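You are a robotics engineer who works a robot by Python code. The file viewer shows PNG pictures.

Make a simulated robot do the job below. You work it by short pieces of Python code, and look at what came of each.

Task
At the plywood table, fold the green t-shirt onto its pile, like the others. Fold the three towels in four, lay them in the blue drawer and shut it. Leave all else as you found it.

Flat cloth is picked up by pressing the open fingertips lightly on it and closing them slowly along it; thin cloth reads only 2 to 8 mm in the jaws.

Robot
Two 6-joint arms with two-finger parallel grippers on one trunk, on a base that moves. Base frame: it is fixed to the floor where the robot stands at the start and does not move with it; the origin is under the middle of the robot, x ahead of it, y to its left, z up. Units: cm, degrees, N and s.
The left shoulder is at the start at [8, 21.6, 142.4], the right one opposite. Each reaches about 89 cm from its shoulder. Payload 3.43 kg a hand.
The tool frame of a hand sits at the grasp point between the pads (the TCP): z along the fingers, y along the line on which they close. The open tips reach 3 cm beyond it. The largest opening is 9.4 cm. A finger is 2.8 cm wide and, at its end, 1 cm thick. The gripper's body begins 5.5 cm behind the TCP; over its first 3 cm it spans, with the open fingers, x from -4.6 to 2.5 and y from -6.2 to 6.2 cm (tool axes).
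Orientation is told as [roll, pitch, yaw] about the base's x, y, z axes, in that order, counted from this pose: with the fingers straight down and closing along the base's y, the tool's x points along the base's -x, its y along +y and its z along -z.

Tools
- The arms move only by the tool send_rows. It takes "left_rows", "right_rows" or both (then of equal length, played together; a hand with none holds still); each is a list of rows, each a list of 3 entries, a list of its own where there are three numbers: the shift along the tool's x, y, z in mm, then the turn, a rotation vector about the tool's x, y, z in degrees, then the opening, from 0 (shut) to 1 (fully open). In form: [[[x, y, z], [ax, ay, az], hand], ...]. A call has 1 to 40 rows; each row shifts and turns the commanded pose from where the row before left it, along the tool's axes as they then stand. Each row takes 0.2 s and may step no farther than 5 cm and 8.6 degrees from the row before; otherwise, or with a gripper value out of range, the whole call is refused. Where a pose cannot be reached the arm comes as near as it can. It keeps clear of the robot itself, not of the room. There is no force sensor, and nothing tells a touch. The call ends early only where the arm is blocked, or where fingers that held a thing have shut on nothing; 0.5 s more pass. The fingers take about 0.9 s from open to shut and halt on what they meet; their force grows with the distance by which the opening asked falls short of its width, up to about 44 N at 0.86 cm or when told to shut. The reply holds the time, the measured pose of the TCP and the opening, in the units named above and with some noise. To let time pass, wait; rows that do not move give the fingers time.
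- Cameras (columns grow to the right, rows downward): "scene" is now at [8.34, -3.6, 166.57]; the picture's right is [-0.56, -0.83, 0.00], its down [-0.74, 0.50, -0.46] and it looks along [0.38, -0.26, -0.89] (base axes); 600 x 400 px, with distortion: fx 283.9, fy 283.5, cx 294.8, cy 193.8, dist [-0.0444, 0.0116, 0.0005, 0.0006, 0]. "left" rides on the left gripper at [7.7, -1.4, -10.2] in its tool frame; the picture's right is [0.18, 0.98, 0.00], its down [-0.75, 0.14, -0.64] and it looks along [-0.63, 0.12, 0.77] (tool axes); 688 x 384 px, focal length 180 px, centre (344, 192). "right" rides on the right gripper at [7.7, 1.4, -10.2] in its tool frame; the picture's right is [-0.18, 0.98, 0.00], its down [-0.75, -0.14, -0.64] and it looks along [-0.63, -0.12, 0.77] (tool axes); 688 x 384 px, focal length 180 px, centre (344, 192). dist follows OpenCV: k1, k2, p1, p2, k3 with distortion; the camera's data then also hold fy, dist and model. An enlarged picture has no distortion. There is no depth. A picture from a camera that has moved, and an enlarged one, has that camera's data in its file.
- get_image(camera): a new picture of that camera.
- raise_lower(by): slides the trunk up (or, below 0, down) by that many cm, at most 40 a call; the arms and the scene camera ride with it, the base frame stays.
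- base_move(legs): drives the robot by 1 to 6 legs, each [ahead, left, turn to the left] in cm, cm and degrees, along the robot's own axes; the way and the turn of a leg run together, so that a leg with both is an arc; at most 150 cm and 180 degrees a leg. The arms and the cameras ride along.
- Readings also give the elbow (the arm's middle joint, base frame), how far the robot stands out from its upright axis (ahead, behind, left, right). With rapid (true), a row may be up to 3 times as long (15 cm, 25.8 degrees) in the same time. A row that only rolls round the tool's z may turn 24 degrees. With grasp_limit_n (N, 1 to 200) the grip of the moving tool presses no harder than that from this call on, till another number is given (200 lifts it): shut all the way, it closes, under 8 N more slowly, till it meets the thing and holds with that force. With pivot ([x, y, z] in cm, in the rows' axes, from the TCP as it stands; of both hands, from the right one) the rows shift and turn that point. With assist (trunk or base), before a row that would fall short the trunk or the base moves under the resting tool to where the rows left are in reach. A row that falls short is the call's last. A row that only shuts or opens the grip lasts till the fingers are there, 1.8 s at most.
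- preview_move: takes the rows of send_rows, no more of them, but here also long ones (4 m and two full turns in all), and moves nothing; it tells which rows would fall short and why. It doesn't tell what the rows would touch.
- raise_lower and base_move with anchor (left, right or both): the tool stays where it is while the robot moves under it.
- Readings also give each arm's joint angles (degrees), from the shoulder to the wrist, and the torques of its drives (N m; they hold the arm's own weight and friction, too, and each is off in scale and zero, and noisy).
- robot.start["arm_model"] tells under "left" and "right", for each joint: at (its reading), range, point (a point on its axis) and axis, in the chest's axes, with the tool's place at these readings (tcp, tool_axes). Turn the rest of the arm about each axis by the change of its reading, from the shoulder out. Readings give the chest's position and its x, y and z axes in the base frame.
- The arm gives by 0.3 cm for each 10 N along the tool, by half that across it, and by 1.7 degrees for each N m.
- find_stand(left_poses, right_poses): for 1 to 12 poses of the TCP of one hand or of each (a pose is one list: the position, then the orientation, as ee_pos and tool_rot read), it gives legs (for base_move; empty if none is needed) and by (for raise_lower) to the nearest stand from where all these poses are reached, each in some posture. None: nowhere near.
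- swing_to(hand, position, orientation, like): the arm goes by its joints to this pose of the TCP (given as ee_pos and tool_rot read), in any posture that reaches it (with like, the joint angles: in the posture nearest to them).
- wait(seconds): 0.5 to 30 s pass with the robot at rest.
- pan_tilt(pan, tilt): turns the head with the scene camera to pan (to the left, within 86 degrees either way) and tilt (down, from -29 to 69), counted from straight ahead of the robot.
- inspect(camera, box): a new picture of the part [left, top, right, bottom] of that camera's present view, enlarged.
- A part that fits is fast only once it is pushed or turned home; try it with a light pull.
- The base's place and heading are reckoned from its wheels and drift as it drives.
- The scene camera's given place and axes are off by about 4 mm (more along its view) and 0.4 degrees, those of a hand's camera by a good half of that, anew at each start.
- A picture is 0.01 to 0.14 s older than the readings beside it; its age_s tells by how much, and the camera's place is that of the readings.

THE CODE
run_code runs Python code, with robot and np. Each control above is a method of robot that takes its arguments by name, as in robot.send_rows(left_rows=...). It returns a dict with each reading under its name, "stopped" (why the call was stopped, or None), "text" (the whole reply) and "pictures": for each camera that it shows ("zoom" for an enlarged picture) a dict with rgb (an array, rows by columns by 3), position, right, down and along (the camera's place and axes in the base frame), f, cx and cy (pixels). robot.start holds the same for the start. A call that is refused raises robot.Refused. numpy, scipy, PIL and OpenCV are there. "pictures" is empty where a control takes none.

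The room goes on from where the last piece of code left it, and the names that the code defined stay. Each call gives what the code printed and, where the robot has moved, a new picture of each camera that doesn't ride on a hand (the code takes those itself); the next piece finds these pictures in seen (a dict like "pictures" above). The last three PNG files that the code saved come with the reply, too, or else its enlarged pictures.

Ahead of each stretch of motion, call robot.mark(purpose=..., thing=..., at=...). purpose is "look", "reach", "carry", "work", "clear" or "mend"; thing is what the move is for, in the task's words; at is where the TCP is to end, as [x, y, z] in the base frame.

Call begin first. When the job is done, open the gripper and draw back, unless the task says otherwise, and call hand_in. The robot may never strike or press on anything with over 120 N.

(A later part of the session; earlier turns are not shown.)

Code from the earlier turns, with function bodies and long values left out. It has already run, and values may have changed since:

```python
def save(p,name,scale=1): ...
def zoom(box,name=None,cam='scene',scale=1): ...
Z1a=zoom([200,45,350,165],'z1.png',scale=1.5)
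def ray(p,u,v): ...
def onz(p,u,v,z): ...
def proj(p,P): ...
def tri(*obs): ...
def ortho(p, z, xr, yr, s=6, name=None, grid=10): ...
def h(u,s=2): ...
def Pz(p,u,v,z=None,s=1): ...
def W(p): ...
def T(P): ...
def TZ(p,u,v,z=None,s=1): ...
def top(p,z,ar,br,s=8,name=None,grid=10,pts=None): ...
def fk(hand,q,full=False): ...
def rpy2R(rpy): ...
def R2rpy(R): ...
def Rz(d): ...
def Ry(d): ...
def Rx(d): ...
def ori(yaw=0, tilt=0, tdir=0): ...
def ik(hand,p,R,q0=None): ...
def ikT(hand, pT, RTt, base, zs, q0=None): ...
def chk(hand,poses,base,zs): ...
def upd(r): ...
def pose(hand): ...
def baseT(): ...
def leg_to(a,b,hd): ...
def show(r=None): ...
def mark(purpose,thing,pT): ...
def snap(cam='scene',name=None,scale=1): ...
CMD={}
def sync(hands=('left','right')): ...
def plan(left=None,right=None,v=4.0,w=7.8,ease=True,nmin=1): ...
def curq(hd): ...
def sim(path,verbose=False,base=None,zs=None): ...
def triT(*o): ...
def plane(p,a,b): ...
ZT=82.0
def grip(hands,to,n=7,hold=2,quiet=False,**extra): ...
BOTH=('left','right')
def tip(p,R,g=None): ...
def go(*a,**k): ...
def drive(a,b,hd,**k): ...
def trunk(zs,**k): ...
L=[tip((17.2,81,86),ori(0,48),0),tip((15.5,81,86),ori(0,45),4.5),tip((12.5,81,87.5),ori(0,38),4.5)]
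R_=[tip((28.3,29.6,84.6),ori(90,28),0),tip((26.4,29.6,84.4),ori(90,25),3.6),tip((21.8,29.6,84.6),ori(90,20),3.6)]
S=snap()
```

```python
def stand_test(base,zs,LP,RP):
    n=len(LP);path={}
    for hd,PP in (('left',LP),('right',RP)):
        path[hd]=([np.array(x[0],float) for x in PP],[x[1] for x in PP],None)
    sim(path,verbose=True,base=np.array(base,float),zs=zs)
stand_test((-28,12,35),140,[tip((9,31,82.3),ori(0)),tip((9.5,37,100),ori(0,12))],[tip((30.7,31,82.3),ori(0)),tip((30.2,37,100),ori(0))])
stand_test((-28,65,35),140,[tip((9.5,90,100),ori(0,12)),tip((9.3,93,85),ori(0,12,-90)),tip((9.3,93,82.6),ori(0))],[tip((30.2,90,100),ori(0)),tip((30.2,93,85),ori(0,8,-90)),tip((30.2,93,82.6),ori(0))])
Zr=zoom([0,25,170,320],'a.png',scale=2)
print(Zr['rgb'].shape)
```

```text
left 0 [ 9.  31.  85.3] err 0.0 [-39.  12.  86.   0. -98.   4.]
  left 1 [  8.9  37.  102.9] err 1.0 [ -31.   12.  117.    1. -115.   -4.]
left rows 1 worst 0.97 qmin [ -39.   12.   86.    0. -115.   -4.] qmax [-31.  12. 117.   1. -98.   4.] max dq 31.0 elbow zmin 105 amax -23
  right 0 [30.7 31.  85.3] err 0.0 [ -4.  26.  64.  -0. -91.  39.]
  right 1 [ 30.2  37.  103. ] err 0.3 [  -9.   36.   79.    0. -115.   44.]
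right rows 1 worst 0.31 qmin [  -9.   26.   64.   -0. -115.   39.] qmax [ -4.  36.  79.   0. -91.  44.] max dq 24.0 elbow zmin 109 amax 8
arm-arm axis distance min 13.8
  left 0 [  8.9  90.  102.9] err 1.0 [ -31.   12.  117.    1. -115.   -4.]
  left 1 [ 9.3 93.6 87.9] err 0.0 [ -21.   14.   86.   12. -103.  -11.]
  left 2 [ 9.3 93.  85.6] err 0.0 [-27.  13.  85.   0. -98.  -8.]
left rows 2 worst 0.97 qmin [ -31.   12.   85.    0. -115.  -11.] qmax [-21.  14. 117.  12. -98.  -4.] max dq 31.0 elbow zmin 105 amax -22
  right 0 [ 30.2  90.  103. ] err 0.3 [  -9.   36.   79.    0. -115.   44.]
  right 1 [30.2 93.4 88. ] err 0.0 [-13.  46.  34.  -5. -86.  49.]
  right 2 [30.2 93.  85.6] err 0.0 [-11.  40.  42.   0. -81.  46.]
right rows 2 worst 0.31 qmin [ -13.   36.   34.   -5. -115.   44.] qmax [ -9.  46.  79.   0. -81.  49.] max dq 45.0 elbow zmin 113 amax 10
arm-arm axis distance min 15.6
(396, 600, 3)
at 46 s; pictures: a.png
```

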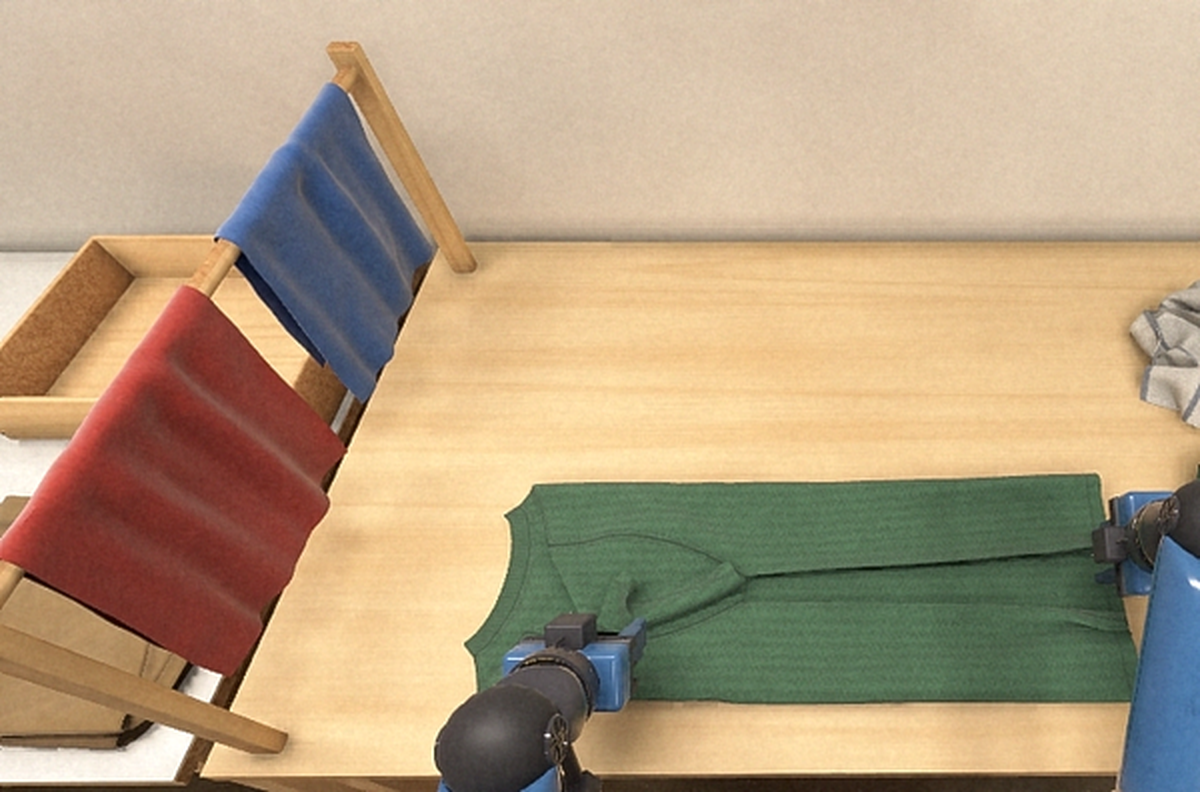

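```python
def o2(p,u,v,s): return (p,h(u,s),h(v,s))
print('far post base',triT(o2(Z1a,683,339,1.5),o2(Zr,466,272,2)),'near post base',triT(o2(Z1a,226,559,1.5),o2(Zr,281,753,2)))
print('far post top',triT(o2(Z1a,702,67,1.5),o2(Zr,343,47,2)))
print('red top far',triT(o2(Z1a,437,168,1.5),o2(Zr,187,286,2)),'red top near',triT(o2(Z1a,214,248,1.5),o2(Zr,3,560,2)))
print('red low far',triT(o2(Z1a,447,390,1.5),o2(Zr,346,451,2)),'red low near',triT(o2(Z1a,243,465,1.5),o2(Zr,235,675,2)))
print('blue top far',triT(o2(Z1a,667,90,1.5),o2(Zr,333,84,2)),'blue top near',triT(o2(Z1a,484,153,1.5),o2(Zr,218,237,2)))
print('blue low far',triT(o2(Z1a,657,288,1.5),o2(Zr,434,252,2)),'blue low near',triT(o2(Z1a,491,365,1.5),o2(Zr,363,402,2)))
mark('reach','green t-shirt: hem corners',(9,31,85.3))
trunk(142); drive(-28,12,35)
upd(robot.pan_tilt(pan=5,tilt=58)); show()
S=snap()
top(S,ZT+0.4,(-5,55),(15,110),s=10,name='a.png',grid=5)
```

```text
far post base (array([ 68.97, 114.24,  82.21]), [0.01, 0.01]) near post base (array([  1.48, 111.89,  83.39]), [0.01, 0.01])
far post top (array([ 67.1 , 112.67, 115.58]), [0.1, 0.1])
red top far (array([ 30.99, 112.2 , 114.75]), [0.11, 0.11]) red top near (array([  6.47, 111.87, 114.55]), [0.18, 0.18])
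red low far (array([ 31.28, 113.12,  90.39]), [0.09, 0.09]) red low near (array([  5.89, 112.49,  92.31]), [0.34, 0.34])
blue top far (array([ 61.17, 111.91, 114.81]), [0.08, 0.08]) blue top near (array([ 37.78, 113.43, 114.04]), [0.19, 0.19])
blue low far (array([ 61.08, 111.62,  92.69]), [0.0, 0.0]) blue low near (array([ 37.61, 113.28,  90.95]), [0.13, 0.13])
zs 141.93
base [-28.3  12.9  33.7]
left [-12.13  50.66 100.24] rpy [ -0.2 -38.1  34.1] gap 4.47 q [3.8, -34.3, 0.0, 142.6, 2.6, -70.4, -3.7] tq [0.78, -0.39, 0.65, 7.22, 0.03, 0.69, 0.14]
right [24.93 13.66 97.8 ] rpy [-20.1  -0.2 123.9] gap 3.6 q [14.0, -4.5, 0.0, 122.4, 5.0, -98.3, -102.5] tq [0.18, 7.68, 0.27, 9.3, 0.05, 0.6, -0.06]
t 52.9 base [-28.3  12.9  33.7] zs 141.93 out [48.0, 38.0, 34.0, 39.0] head [5.1, 58.1]
at 53 s; pictures: scene, a.png
```

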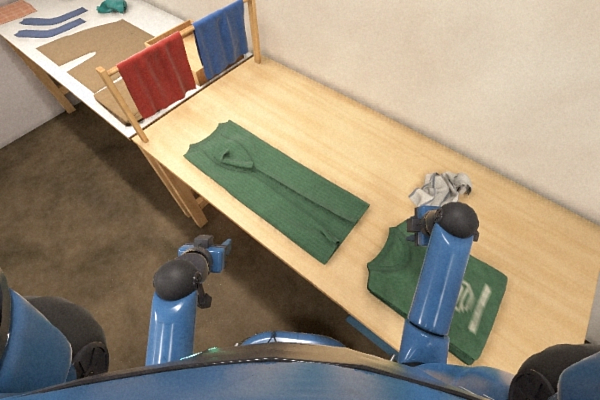

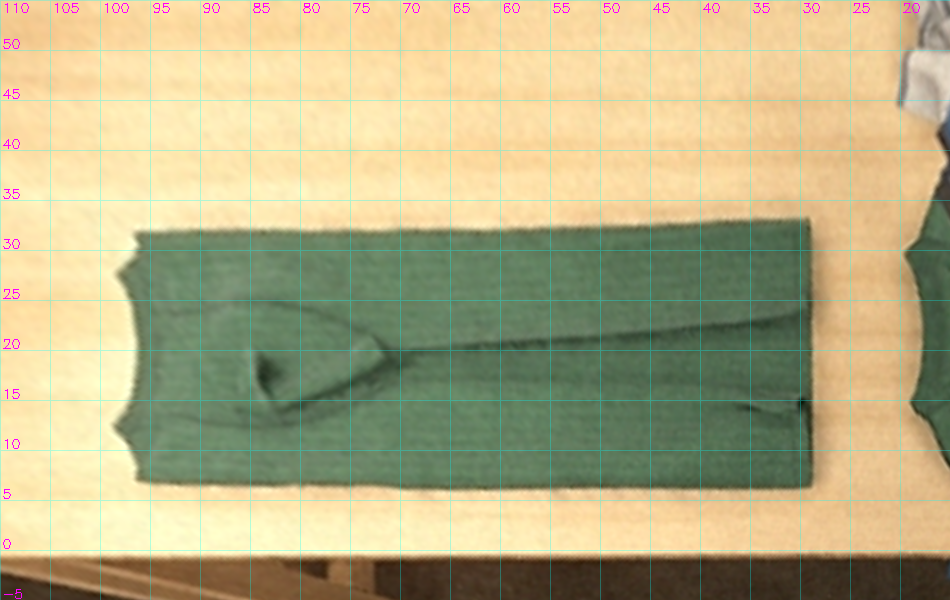

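```python
L=[tip((8.4,31.9,86.5),ori(0),4.4)];R_=[tip((30.9,31.9,86.5),ori(0),4.4)]
go(L,R_,dry=True)
go(L,R_)
Lp=snap('left');Rp=snap('right')
a=top(Lp,ZT+0.4,(-2,18),(20,42),s=25,grid=2);b=top(Rp,ZT+0.4,(20,40),(20,42),s=25,grid=2)
save(np.hstack([a,b]),'a.png')
```

```text
left rows 18 worst 0.00 qmin [ -38.  -34.   91.   -6. -102.   -4.] qmax [  4.  11. 143.   3. -70.   8.] max dq 5.0 elbow zmin 106 amax -23
right rows 18 worst 0.00 qmin [  -5.   -4.   66.   -6.  -99. -102.] qmax [ 14.  28. 122.   5. -94.  39.] max dq 9.0 elbow zmin 106 amax 6
arm-arm axis distance min 14.1
preview: every row is in reach
left at [ 8.43 31.77 89.48] off [ 0.03 -0.13 -0.02] rot off 0.1 gap 4.47 tq [1.21, 12.92, 0.64, 6.81, 0.02, 0.04, 0.12]
right at [30.9  31.8  89.54] off [-0.   -0.1   0.04] rot off 0.2 gap 4.5 tq [0.33, 17.4, 0.25, 9.57, 0.03, 0.1, -0.12]
at 57 s; pictures: scene, a.png
```

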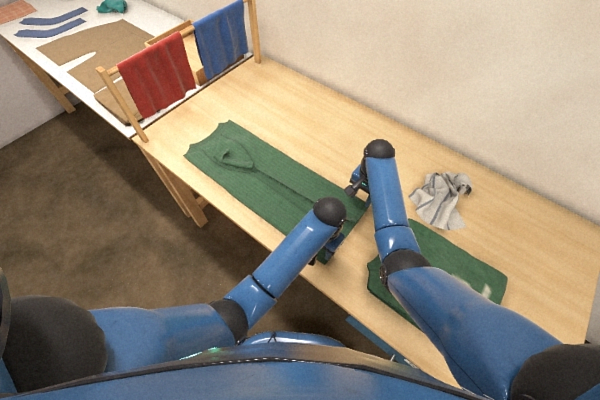

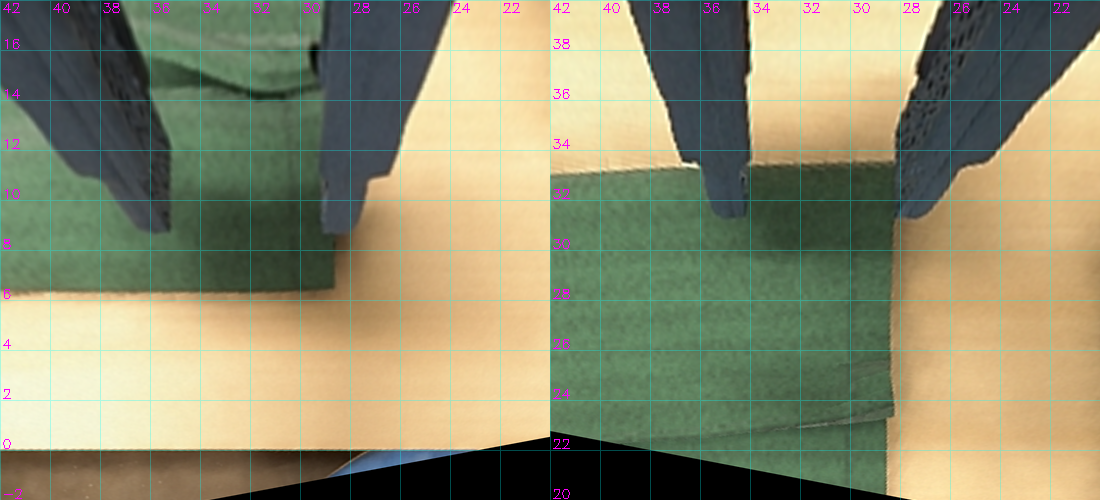

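```python
go([tip((8.4,31.7,82.15),ori(0))],[tip((31.4,31.4,82.15),ori(0))],v=1.3)
mark('work','green t-shirt: fold it in half',(8.6,89,87))
grip(BOTH,0,n=7,hold=1)
Lp=snap('left','b.png',1.5);Rp=snap('right','c.png',1.5)
S=snap()
top(S,ZT+0.4,(-5,55),(15,110),s=10,name='a.png',grid=5)
```

```text
left at [ 8.46 31.56 85.42] off [ 0.06 -0.14  0.27] rot off 0.3 gap 4.35 tq [0.84, 10.52, 0.58, 4.18, 0.04, 0.11, 0.13]
right at [31.38 31.38 85.54] off [-0.02 -0.02  0.39] rot off 0.3 gap 4.38 tq [0.1, 15.97, 0.22, 6.51, -0.03, 0.3, -0.03]
{'left': (0.82, array([ 0.02, -0.14,  0.31])), 'right': (0.9, array([0.06, 0.01, 0.51]))} t 67.2
at 67 s; pictures: scene, b.png, c.png, a.png
```

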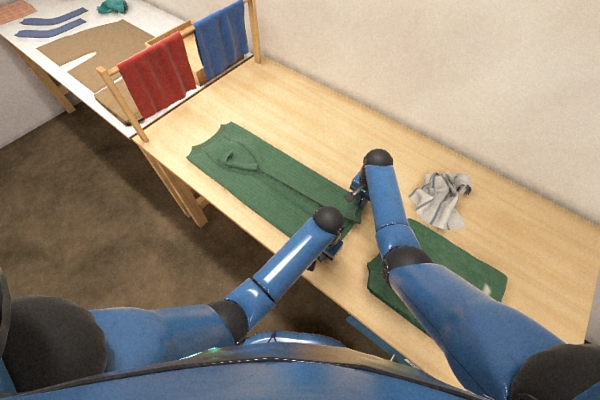

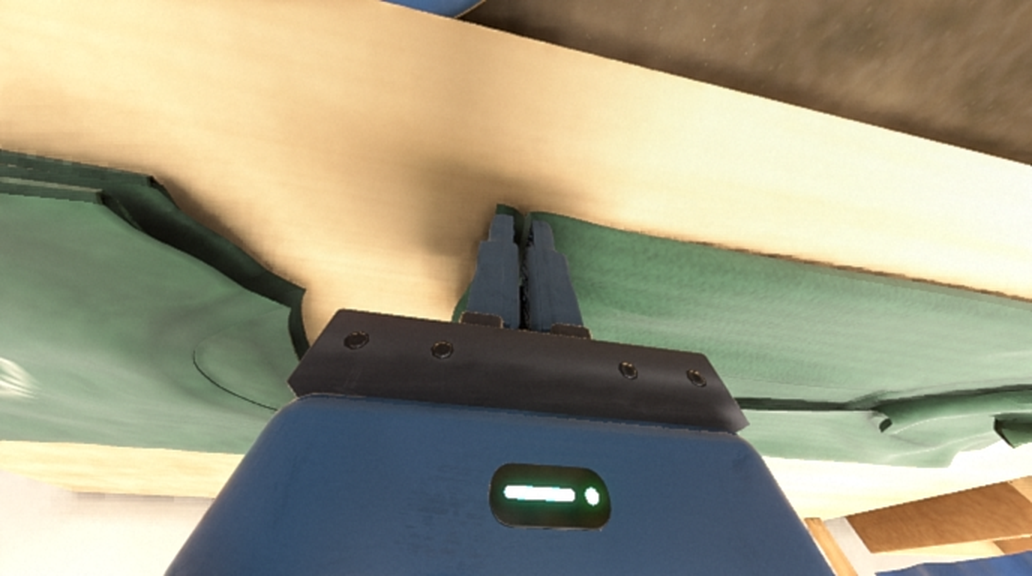

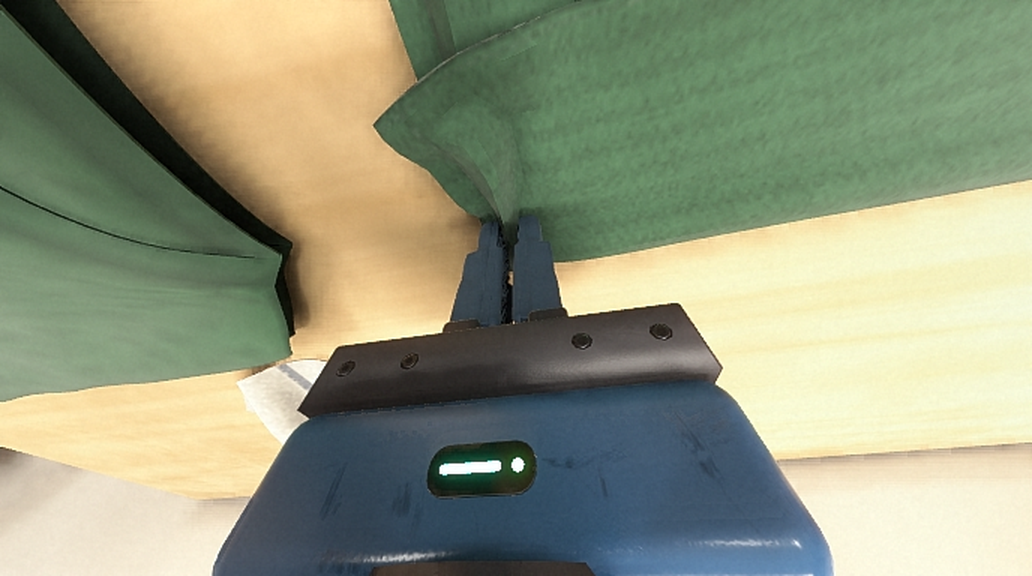

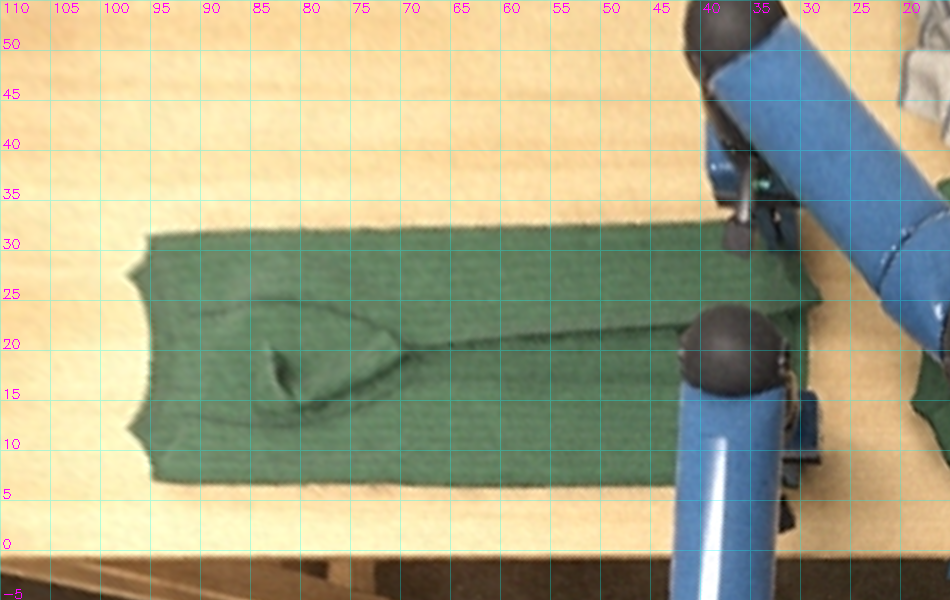

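```python
L=[tip((8.5,33,89),ori(0,5)),tip((8.8,39,99.5),ori(0,13))];R_=[tip((31.3,33,89),ori(0,0)),tip((30.9,39,99.5),ori(0,3))]
go(L,R_,dry=True,v=2.8)
go(L,R_,v=2.8)
Sa=snap(name='b.png',scale=1.5)
c=baseT(); drive(c[0],c[1]+44,c[2])
show()
S=snap()
top(S,ZT+0.4,(-5,55),(35,125),s=10,name='a.png',grid=5)
Lp=snap('left','c.png',1.5)
```

```text
left rows 8 worst 0.00 qmin [ -39.    8.   84.   -0. -113.   -5.] qmax [-28.  11. 117.   1. -94.   5.] max dq 6.0 elbow zmin 107 amax -23
right rows 8 worst 0.00 qmin [ -11.   29.   56.   -2. -108.   38.] qmax [ -4.  37.  74.  -0. -85.  44.] max dq 5.0 elbow zmin 112 amax 8
arm-arm axis distance min 14.8
preview: every row is in reach
left at [  8.18  38.89 102.43] off [ 0.06 -0.11  0.01] rot off 0.2 gap 0.8 tq [0.49, 12.15, 0.58, 6.4, -0.05, 0.3, 0.16]
right at [ 30.76  38.92 102.56] off [ 0.02 -0.08  0.06] rot off 0.3 gap 0.8 tq [0.74, 20.02, 0.25, 8.91, 0.01, 0.2, -0.06]
base [-27.2  56.2  33.7]
left [  9.6   82.27 102.38] rpy [  0.2 -13.1  -0.2] gap 0.8 q [-28.2, 9.2, 0.0, 116.8, 1.1, -112.9, -5.1] tq [0.92, 12.45, 0.69, 6.23, 0.06, 0.24, 0.11]
right [ 32.22  82.25 102.54] rpy [-0.  -2.8 -0.3] gap 0.8 q [-11.3, 37.2, 0.0, 73.6, -2.1, -108.7, 44.6] tq [0.29, 20.77, 0.24, 8.87, -0.09, 0.03, -0.05]
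t 73.1 base [-27.2  56.2  33.7] zs 141.93 out [68.0, 36.0, 34.0, 34.0] head [5.1, 58.1]
at 73 s; pictures: scene, b.png, a.png, c.png
```

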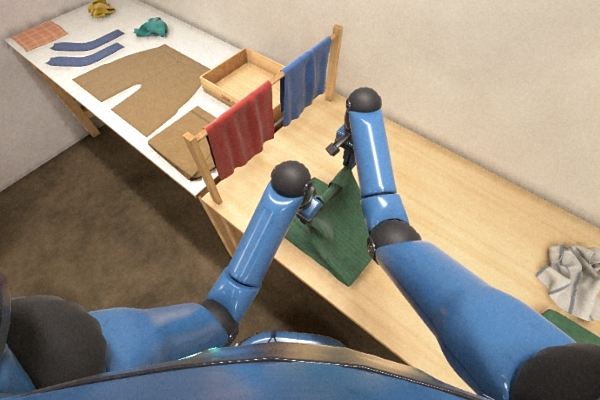

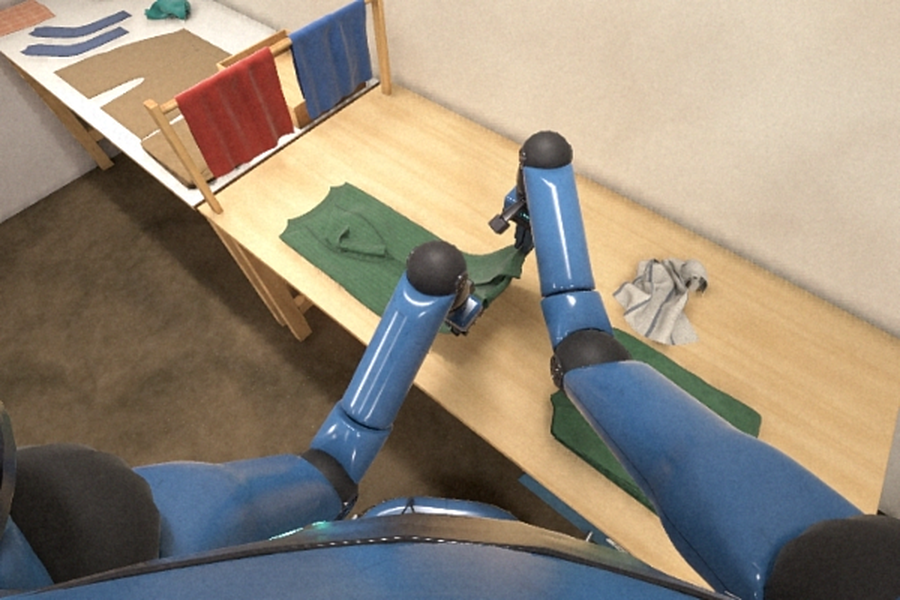

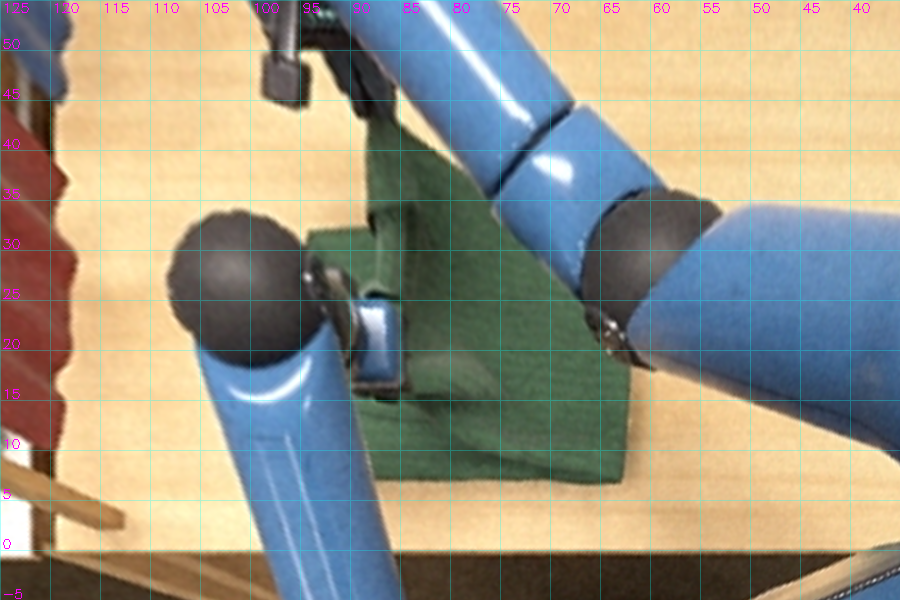

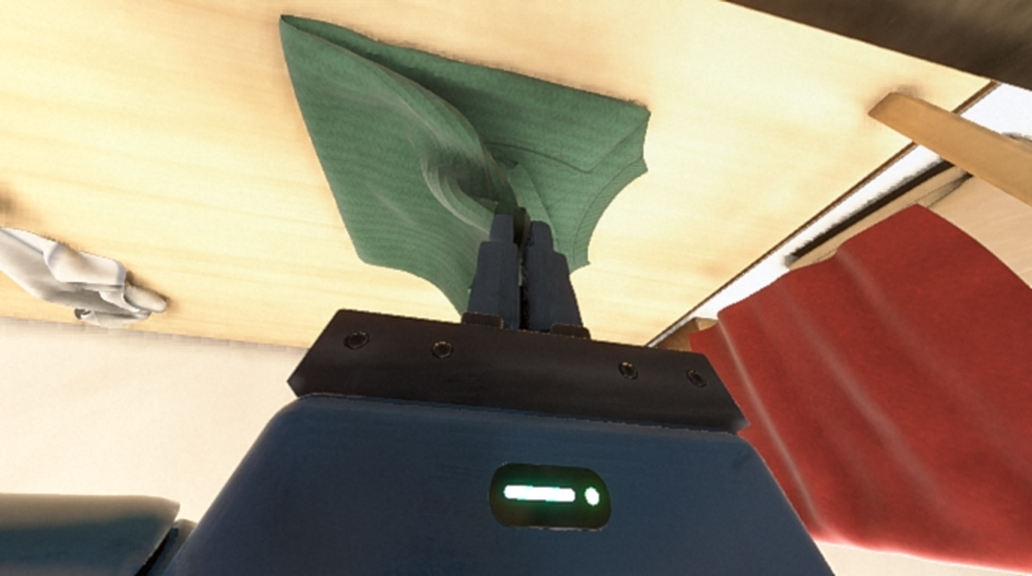

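```python
print('fold near',TZ(Lp,281,20,82.6,1.5),'fold far',TZ(Lp,358,260,82.6,1.5),'shoulder',TZ(Lp,650,108,82.4,1.5),'neckN',TZ(Lp,648,170,82.3,1.5),'neckF',TZ(Lp,591,263,82.3,1.5))
Rp=snap('right','a.png',1.5)
zoom([270,150,400,300],'b.png',scale=1.5)
zoom([170,0,450,230],'c.png',cam='left',scale=1.5)
```

```text
fold near [ 7.2 62.9 82.6] fold far [34.6 61.  82.6] shoulder [ 7.3 93.2 82.4] neckN [12.7 96.3 82.3] neckF [27.8 96.2 82.3]
at 73 s; pictures: a.png, b.png, c.png
```

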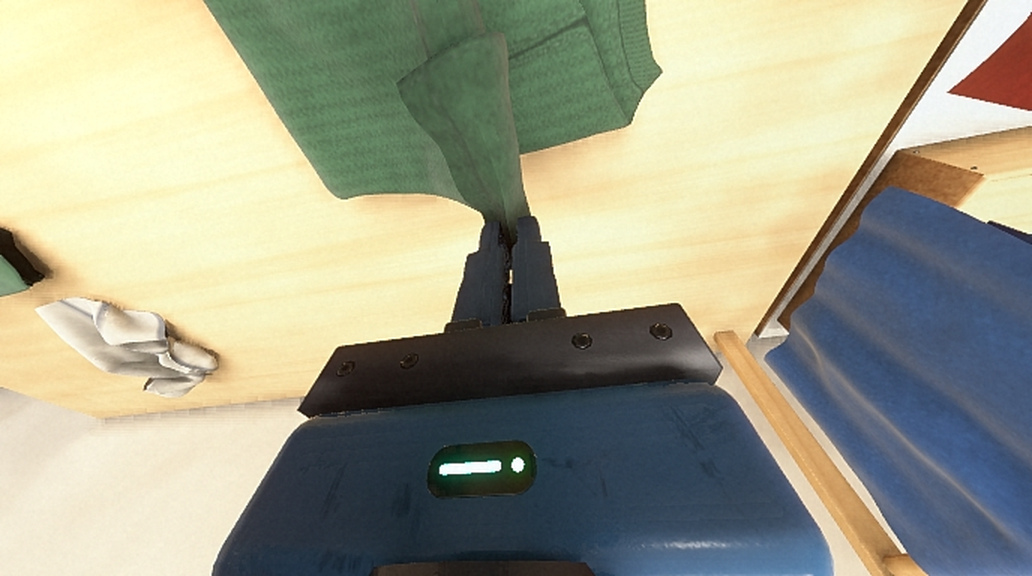

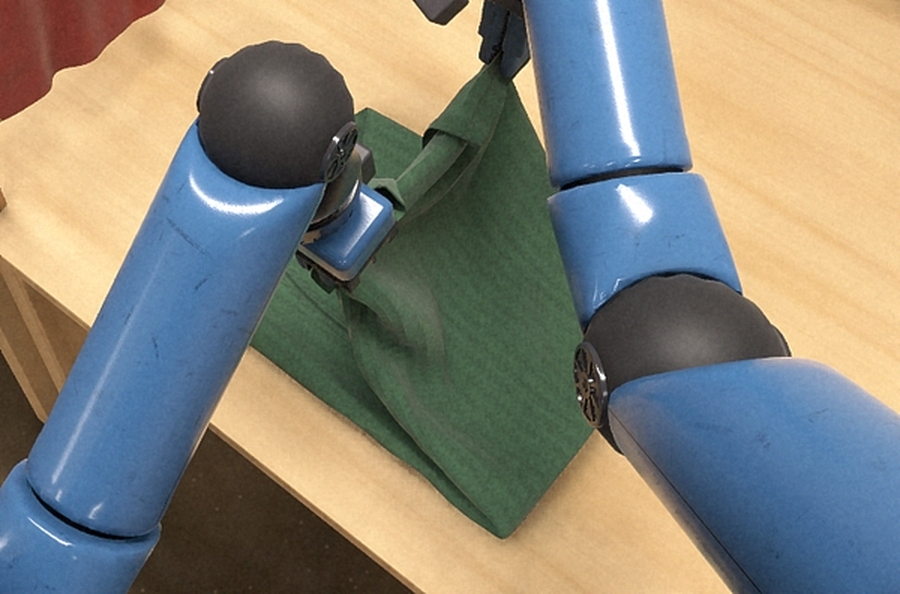

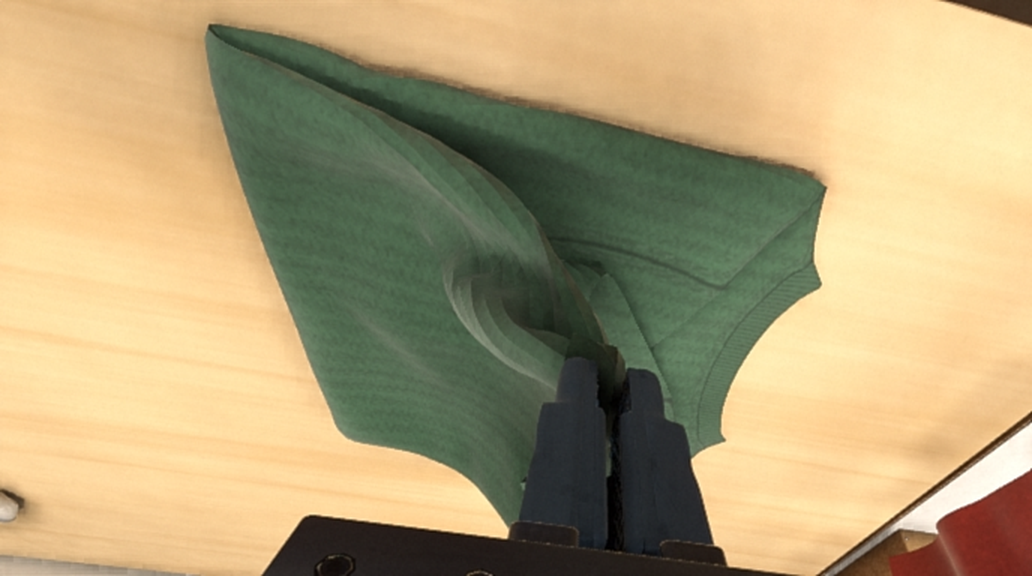

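```python
L=[tip((9,86,91),ori(0,10,-90)),tip((8.6,88.5,85.2),ori(0,25,-90))];R_=[tip((31.6,86,91),ori(0,10,-90)),tip((31.3,88.5,85.2),ori(0,25,-90))]
stand_test((-26,66,45),142,[CMD['left']]+L,[CMD['right']]+R_)
```

```text
left 0 [  9.6  82.3 102.4] err 0.0 [ -52.   14.  110.   -2. -111.    6.]
  left 1 [ 9.  86.5 94. ] err 0.0 [ -41.   16.   92.   10. -108.   -1.]
  left 2 [ 8.6 89.8 87.9] err 0.0 [-30.  16.  77.  24. -99. -12.]
left rows 2 worst 0.00 qmin [ -52.   14.   77.   -2. -111.  -12.] qmax [-30.  16. 110.  24. -99.   6.] max dq 18.0 elbow zmin 108 amax -22
  right 0 [ 32.2  82.2 102.5] err 2.0 [  10.   18.  102.   -2. -115.   35.]
  right 1 [31.6 86.5 94. ] err 0.0 [   2.   24.   79.   -8. -110.   40.]
  right 2 [31.3 89.8 87.9] err 0.0 [ -4.  37.  43. -16. -99.  49.]
right rows 2 worst 1.99 qmin [  -4.   18.   43.  -16. -115.   35.] qmax [ 10.  37. 102.  -2. -99.  49.] max dq 36.0 elbow zmin 109 amax 11
arm-arm axis distance min 13.9
at 73 s; pictures: none, as the robot has not moved
```

```python
go([tip((9,84.5,92),ori(0,3,-90))],[tip((31.7,84.5,92),ori(0,0))],v=2.8)
drive(-26,66,45,anchor='both'); show()
Lp=snap('left','b.png',1.5);Rp=snap('right','c.png',1.5)
```

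```text
left at [ 9.   84.49 94.99] off [ 0.   -0.16 -0.01] rot off 0.3 gap 0.8 tq [1.34, 12.82, 0.62, 6.54, 0.09, -0.17, 0.17]
right at [31.67 84.38 95.05] off [-0.03 -0.12  0.05] rot off 0.1 gap 0.8 tq [0.63, 20.54, 0.29, 9.53, 0.05, -0.14, -0.1]
base [-25.6  65.9  44.7]
left [ 9.01 84.35 95.02] rpy [-2.7  0.   0. ] gap 0.8 q [-46.8, 15.4, 0.0, 94.8, 2.9, -110.2, 2.7] tq [1.05, 14.25, 0.65, 6.74, 0.06, -0.04, 0.14]
right [31.69 84.24 95.07] rpy [ 0.2 -0.1  0.1] gap 0.8 q [7.5, 17.9, 0.0, 91.3, 0.1, -109.1, 37.5] tq [0.29, 15.41, 0.29, 9.06, -0.01, -0.03, -0.08]
t 77.3 base [-25.6  65.9  44.7] zs 141.93 out [59.0, 40.0, 37.0, 35.0] head [5.1, 58.1]
at 78 s; pictures: scene, b.png, c.png
```

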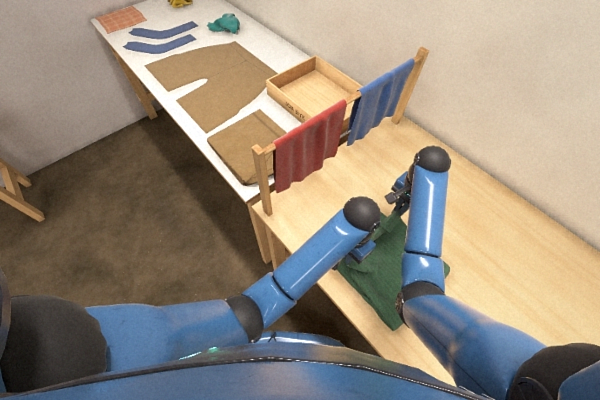

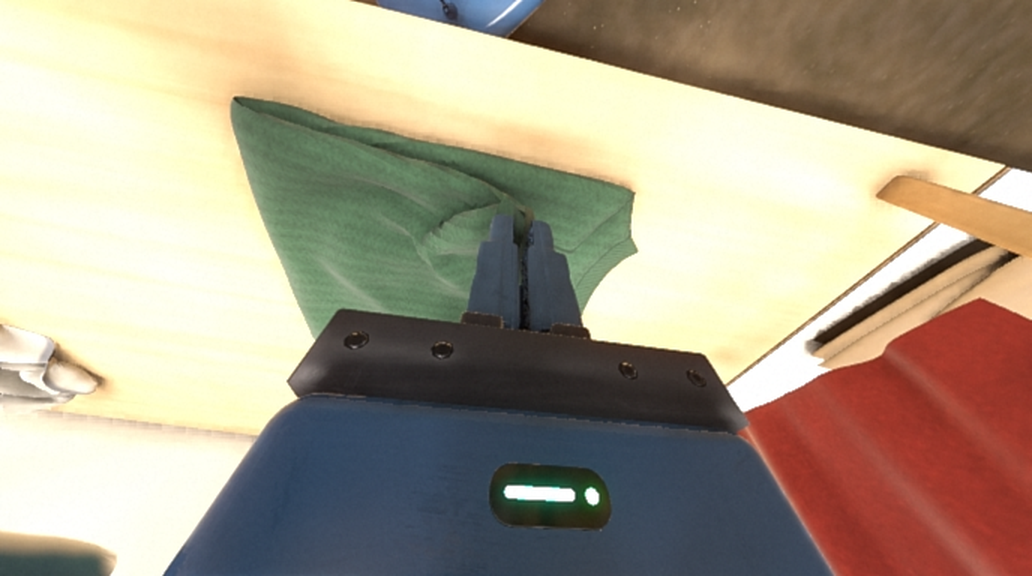

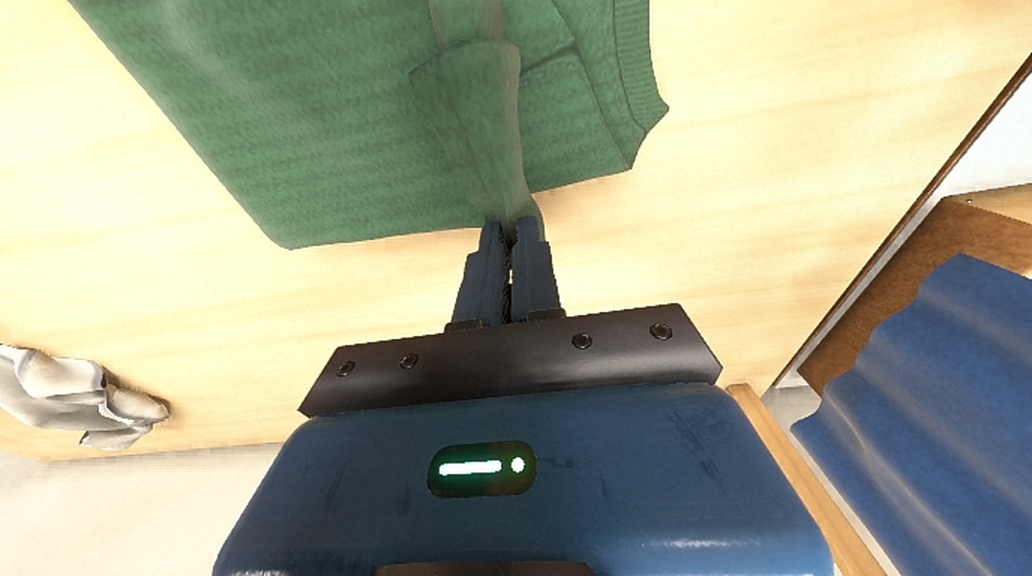

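```python
print('fold near',TZ(Lp,235,99,82.8,1.5),'shoulder',TZ(Lp,635,192,82.4,1.5),'neckN',TZ(Lp,637,251,82.3,1.5))
print('fold far',TZ(Rp,285,248,82.8,1.5),'shoulder',TZ(Rp,631,168,82.4,1.5),'neckF',TZ(Rp,669,107,82.3,1.5))
L=[tip((8.6,88.6,85.6),ori(0,25,-90))];R_=[tip((31.4,88.6,85.6),ori(0,25,-90))]
go(L,R_,v=2.2)
Lp=snap('left','b.png',1.5);Rp=snap('right','c.png',1.5)
zoom([330,190,460,335],'a.png',scale=1.5)
```

```text
fold near [ 7.  63.  82.8] shoulder [ 7.7 93.5 82.4] neckN [12.9 96.3 82.3]
fold far [33.6 61.5 82.8] shoulder [32.2 93.7 82.4] neckF [28.5 96.  82.3]
left at [ 8.66 89.94 88.3 ] off [ 0.06  0.08 -0.02] rot off 0.3 gap 0.78 tq [1.16, 14.65, 0.65, 6.44, 0.61, -0.12, 0.1]
right at [31.46 89.93 88.27] off [ 0.06  0.06 -0.05] rot off 0.3 gap 0.75 tq [0.67, 19.08, 0.3, 8.34, -0.19, -0.67, -0.13]
at 79 s; pictures: scene, b.png, c.png, a.png
```

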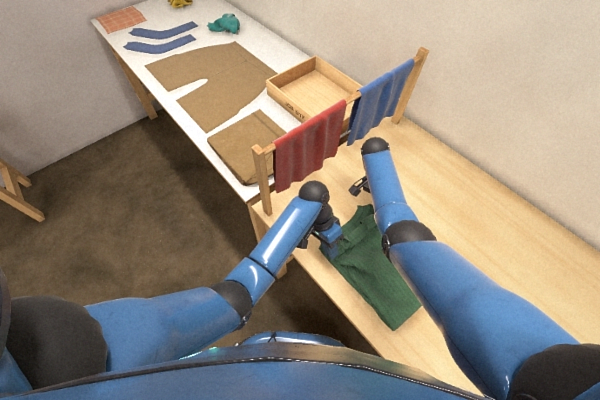

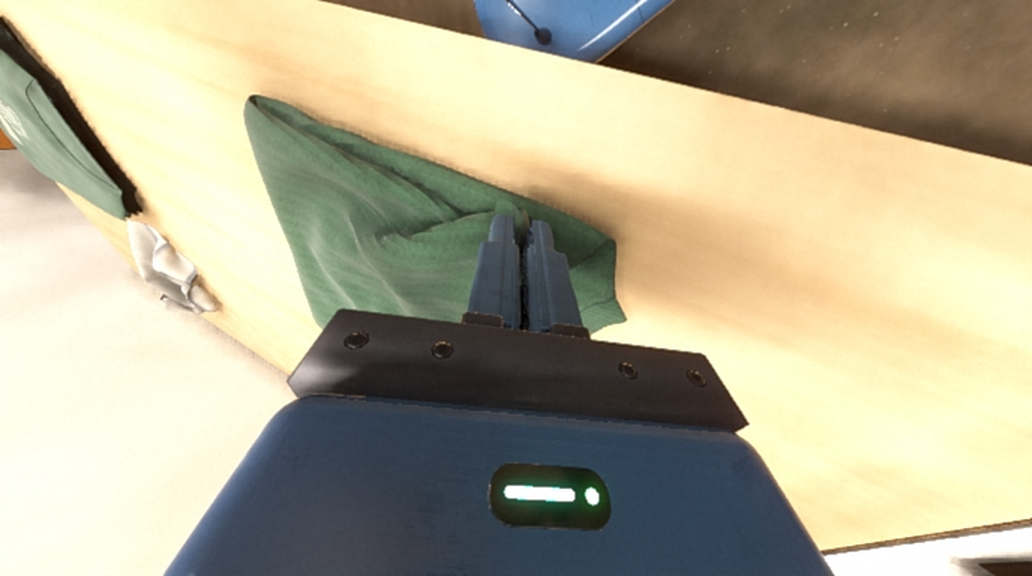

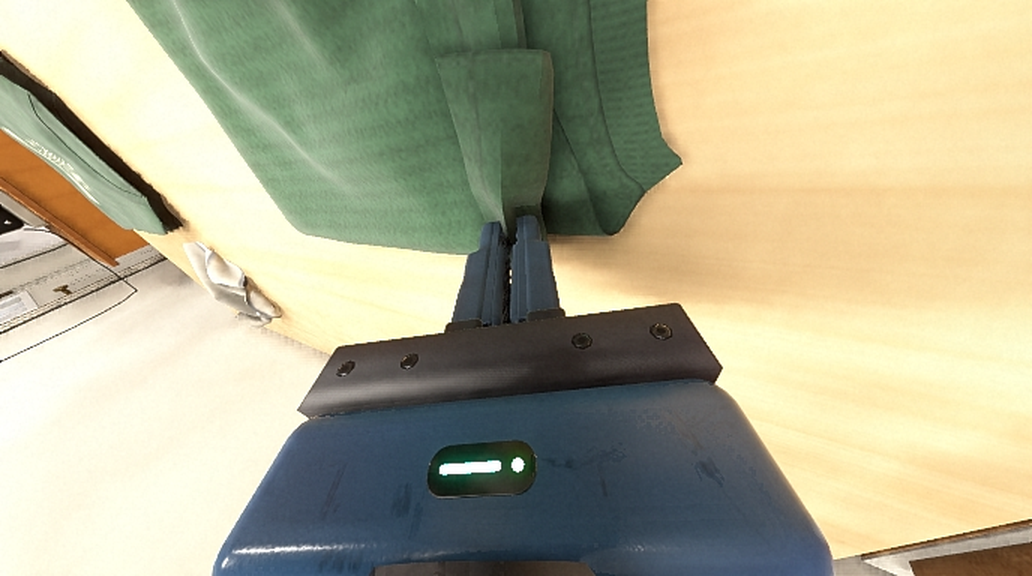

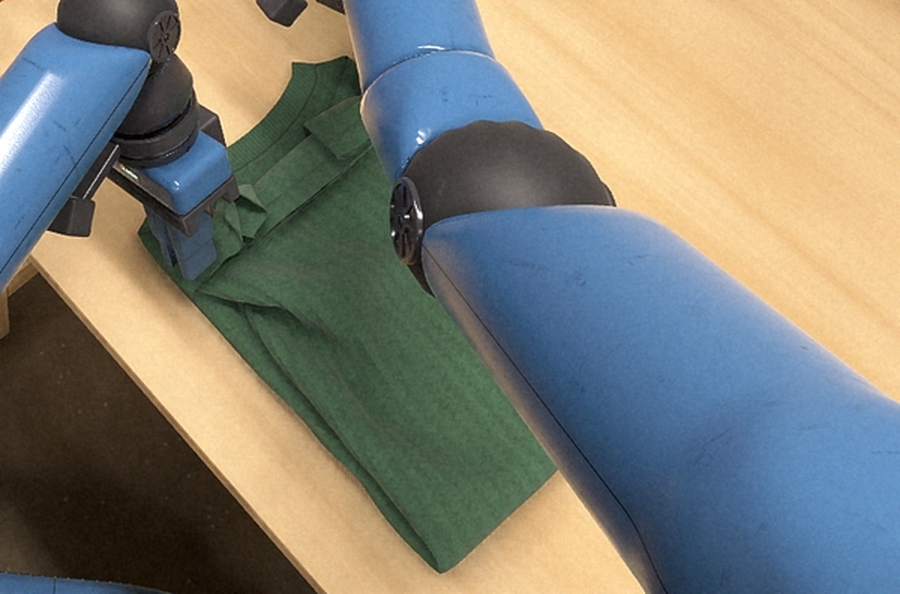

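```python
mark('clear','green t-shirt: hem',(8.6,95,88))
L=[tip((8.4,90.6,85.0),ori(0,22,-90),4.4),tip((8.4,96,84.9),ori(0,6,-90),4.4)]
R_=[tip((31.4,90.6,85.0),ori(0,22,-90),4.4),tip((31.4,96,84.9),ori(0,6,-90),4.4)]
go(L,R_,dry=True,v=[0.5,1.2])
go(L,R_,v=[0.5,1.2])
Lp=snap('left','b.png',1.5);Rp=snap('right','c.png',1.5)
zoom([330,190,460,335],'a.png',scale=1.5)
```

```text
left rows 9 worst 0.00 qmin [ -30.   15.   79.    6. -100.  -14.] qmax [-29.  16.  82.  25. -99. -12.] max dq 4.0 elbow zmin 108 amax -22
right rows 9 worst 0.00 qmin [  -5.   36.   41.  -16. -101.   49.] qmax [ -5.  39.  49.  -4. -89.  50.] max dq 3.0 elbow zmin 115 amax 12
arm-arm axis distance min 17.7
preview: every row is in reach
left at [ 8.43 96.41 87.92] off [0.03 0.1  0.04] rot off 0.1 gap 4.35 tq [0.56, 14.19, 0.54, 6.8, 0.02, -0.17, 0.16]
right at [31.4  96.37 87.87] off [-0.    0.06 -0.01] rot off 0.1 gap 4.42 tq [0.6, 20.13, 0.22, 9.23, 0.0, -0.19, -0.11]
at 81 s; pictures: scene, b.png, c.png, a.png
```

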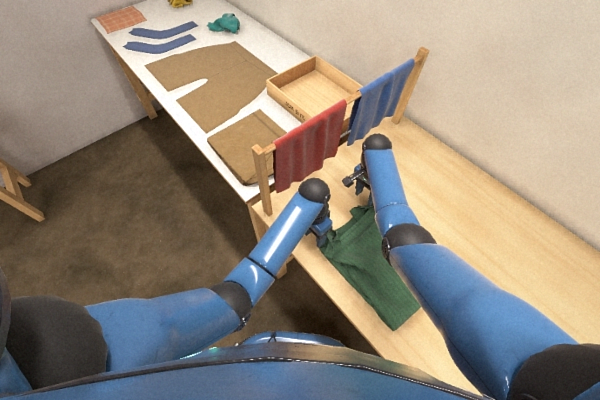

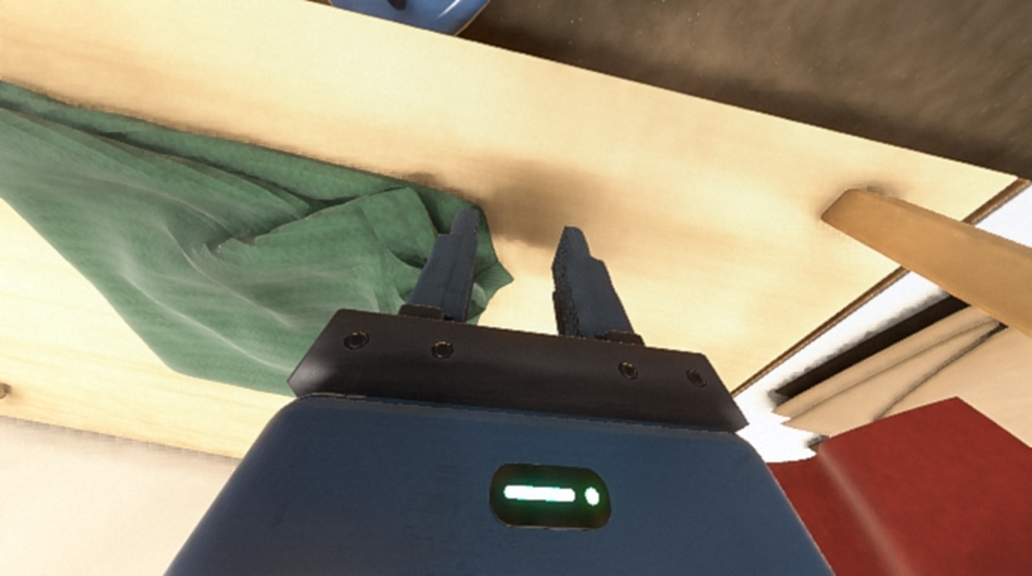

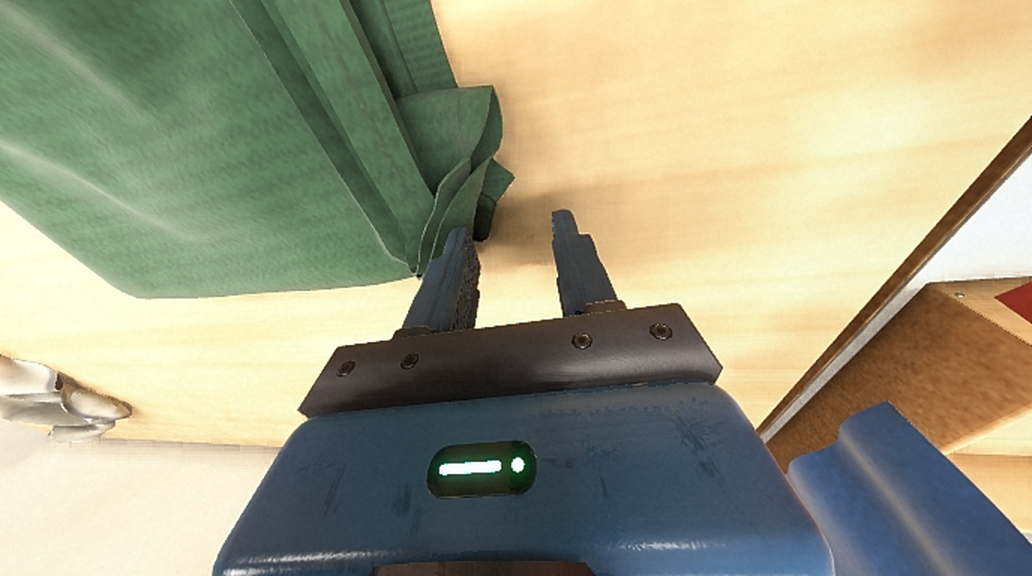

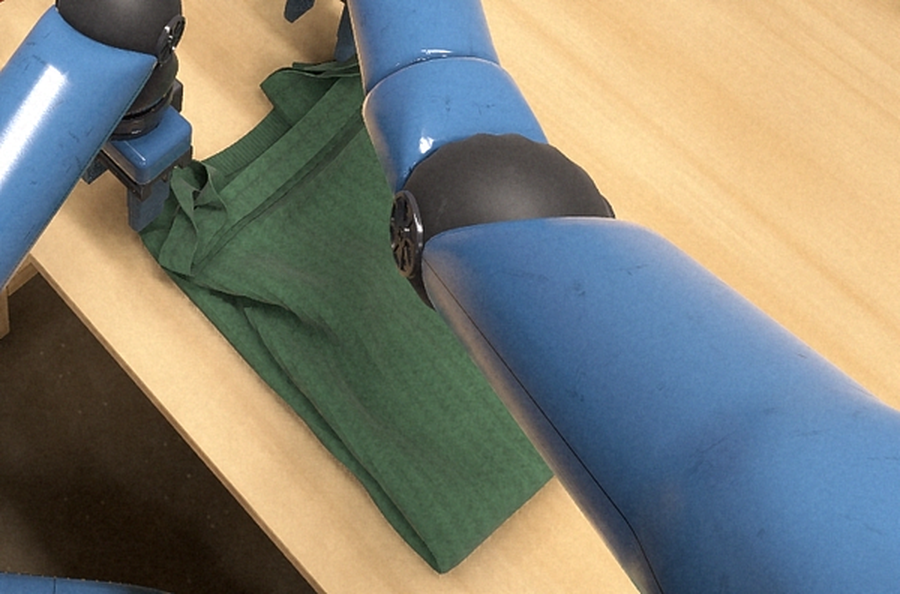

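```python
S=snap()
zs_=zoom([320,190,440,300],'a.png',scale=2)
a=top(zs_,83.2,(0,40),(58,104),s=16,grid=5);b=top(Rp,83.2,(0,40),(58,104),s=16,grid=5)
save(np.hstack([a,b]),'b.png')
zl=zoom([180,90,380,230],'c.png',cam='left',scale=1.5)
```

```text
at 81 s; pictures: a.png, b.png, c.png
```

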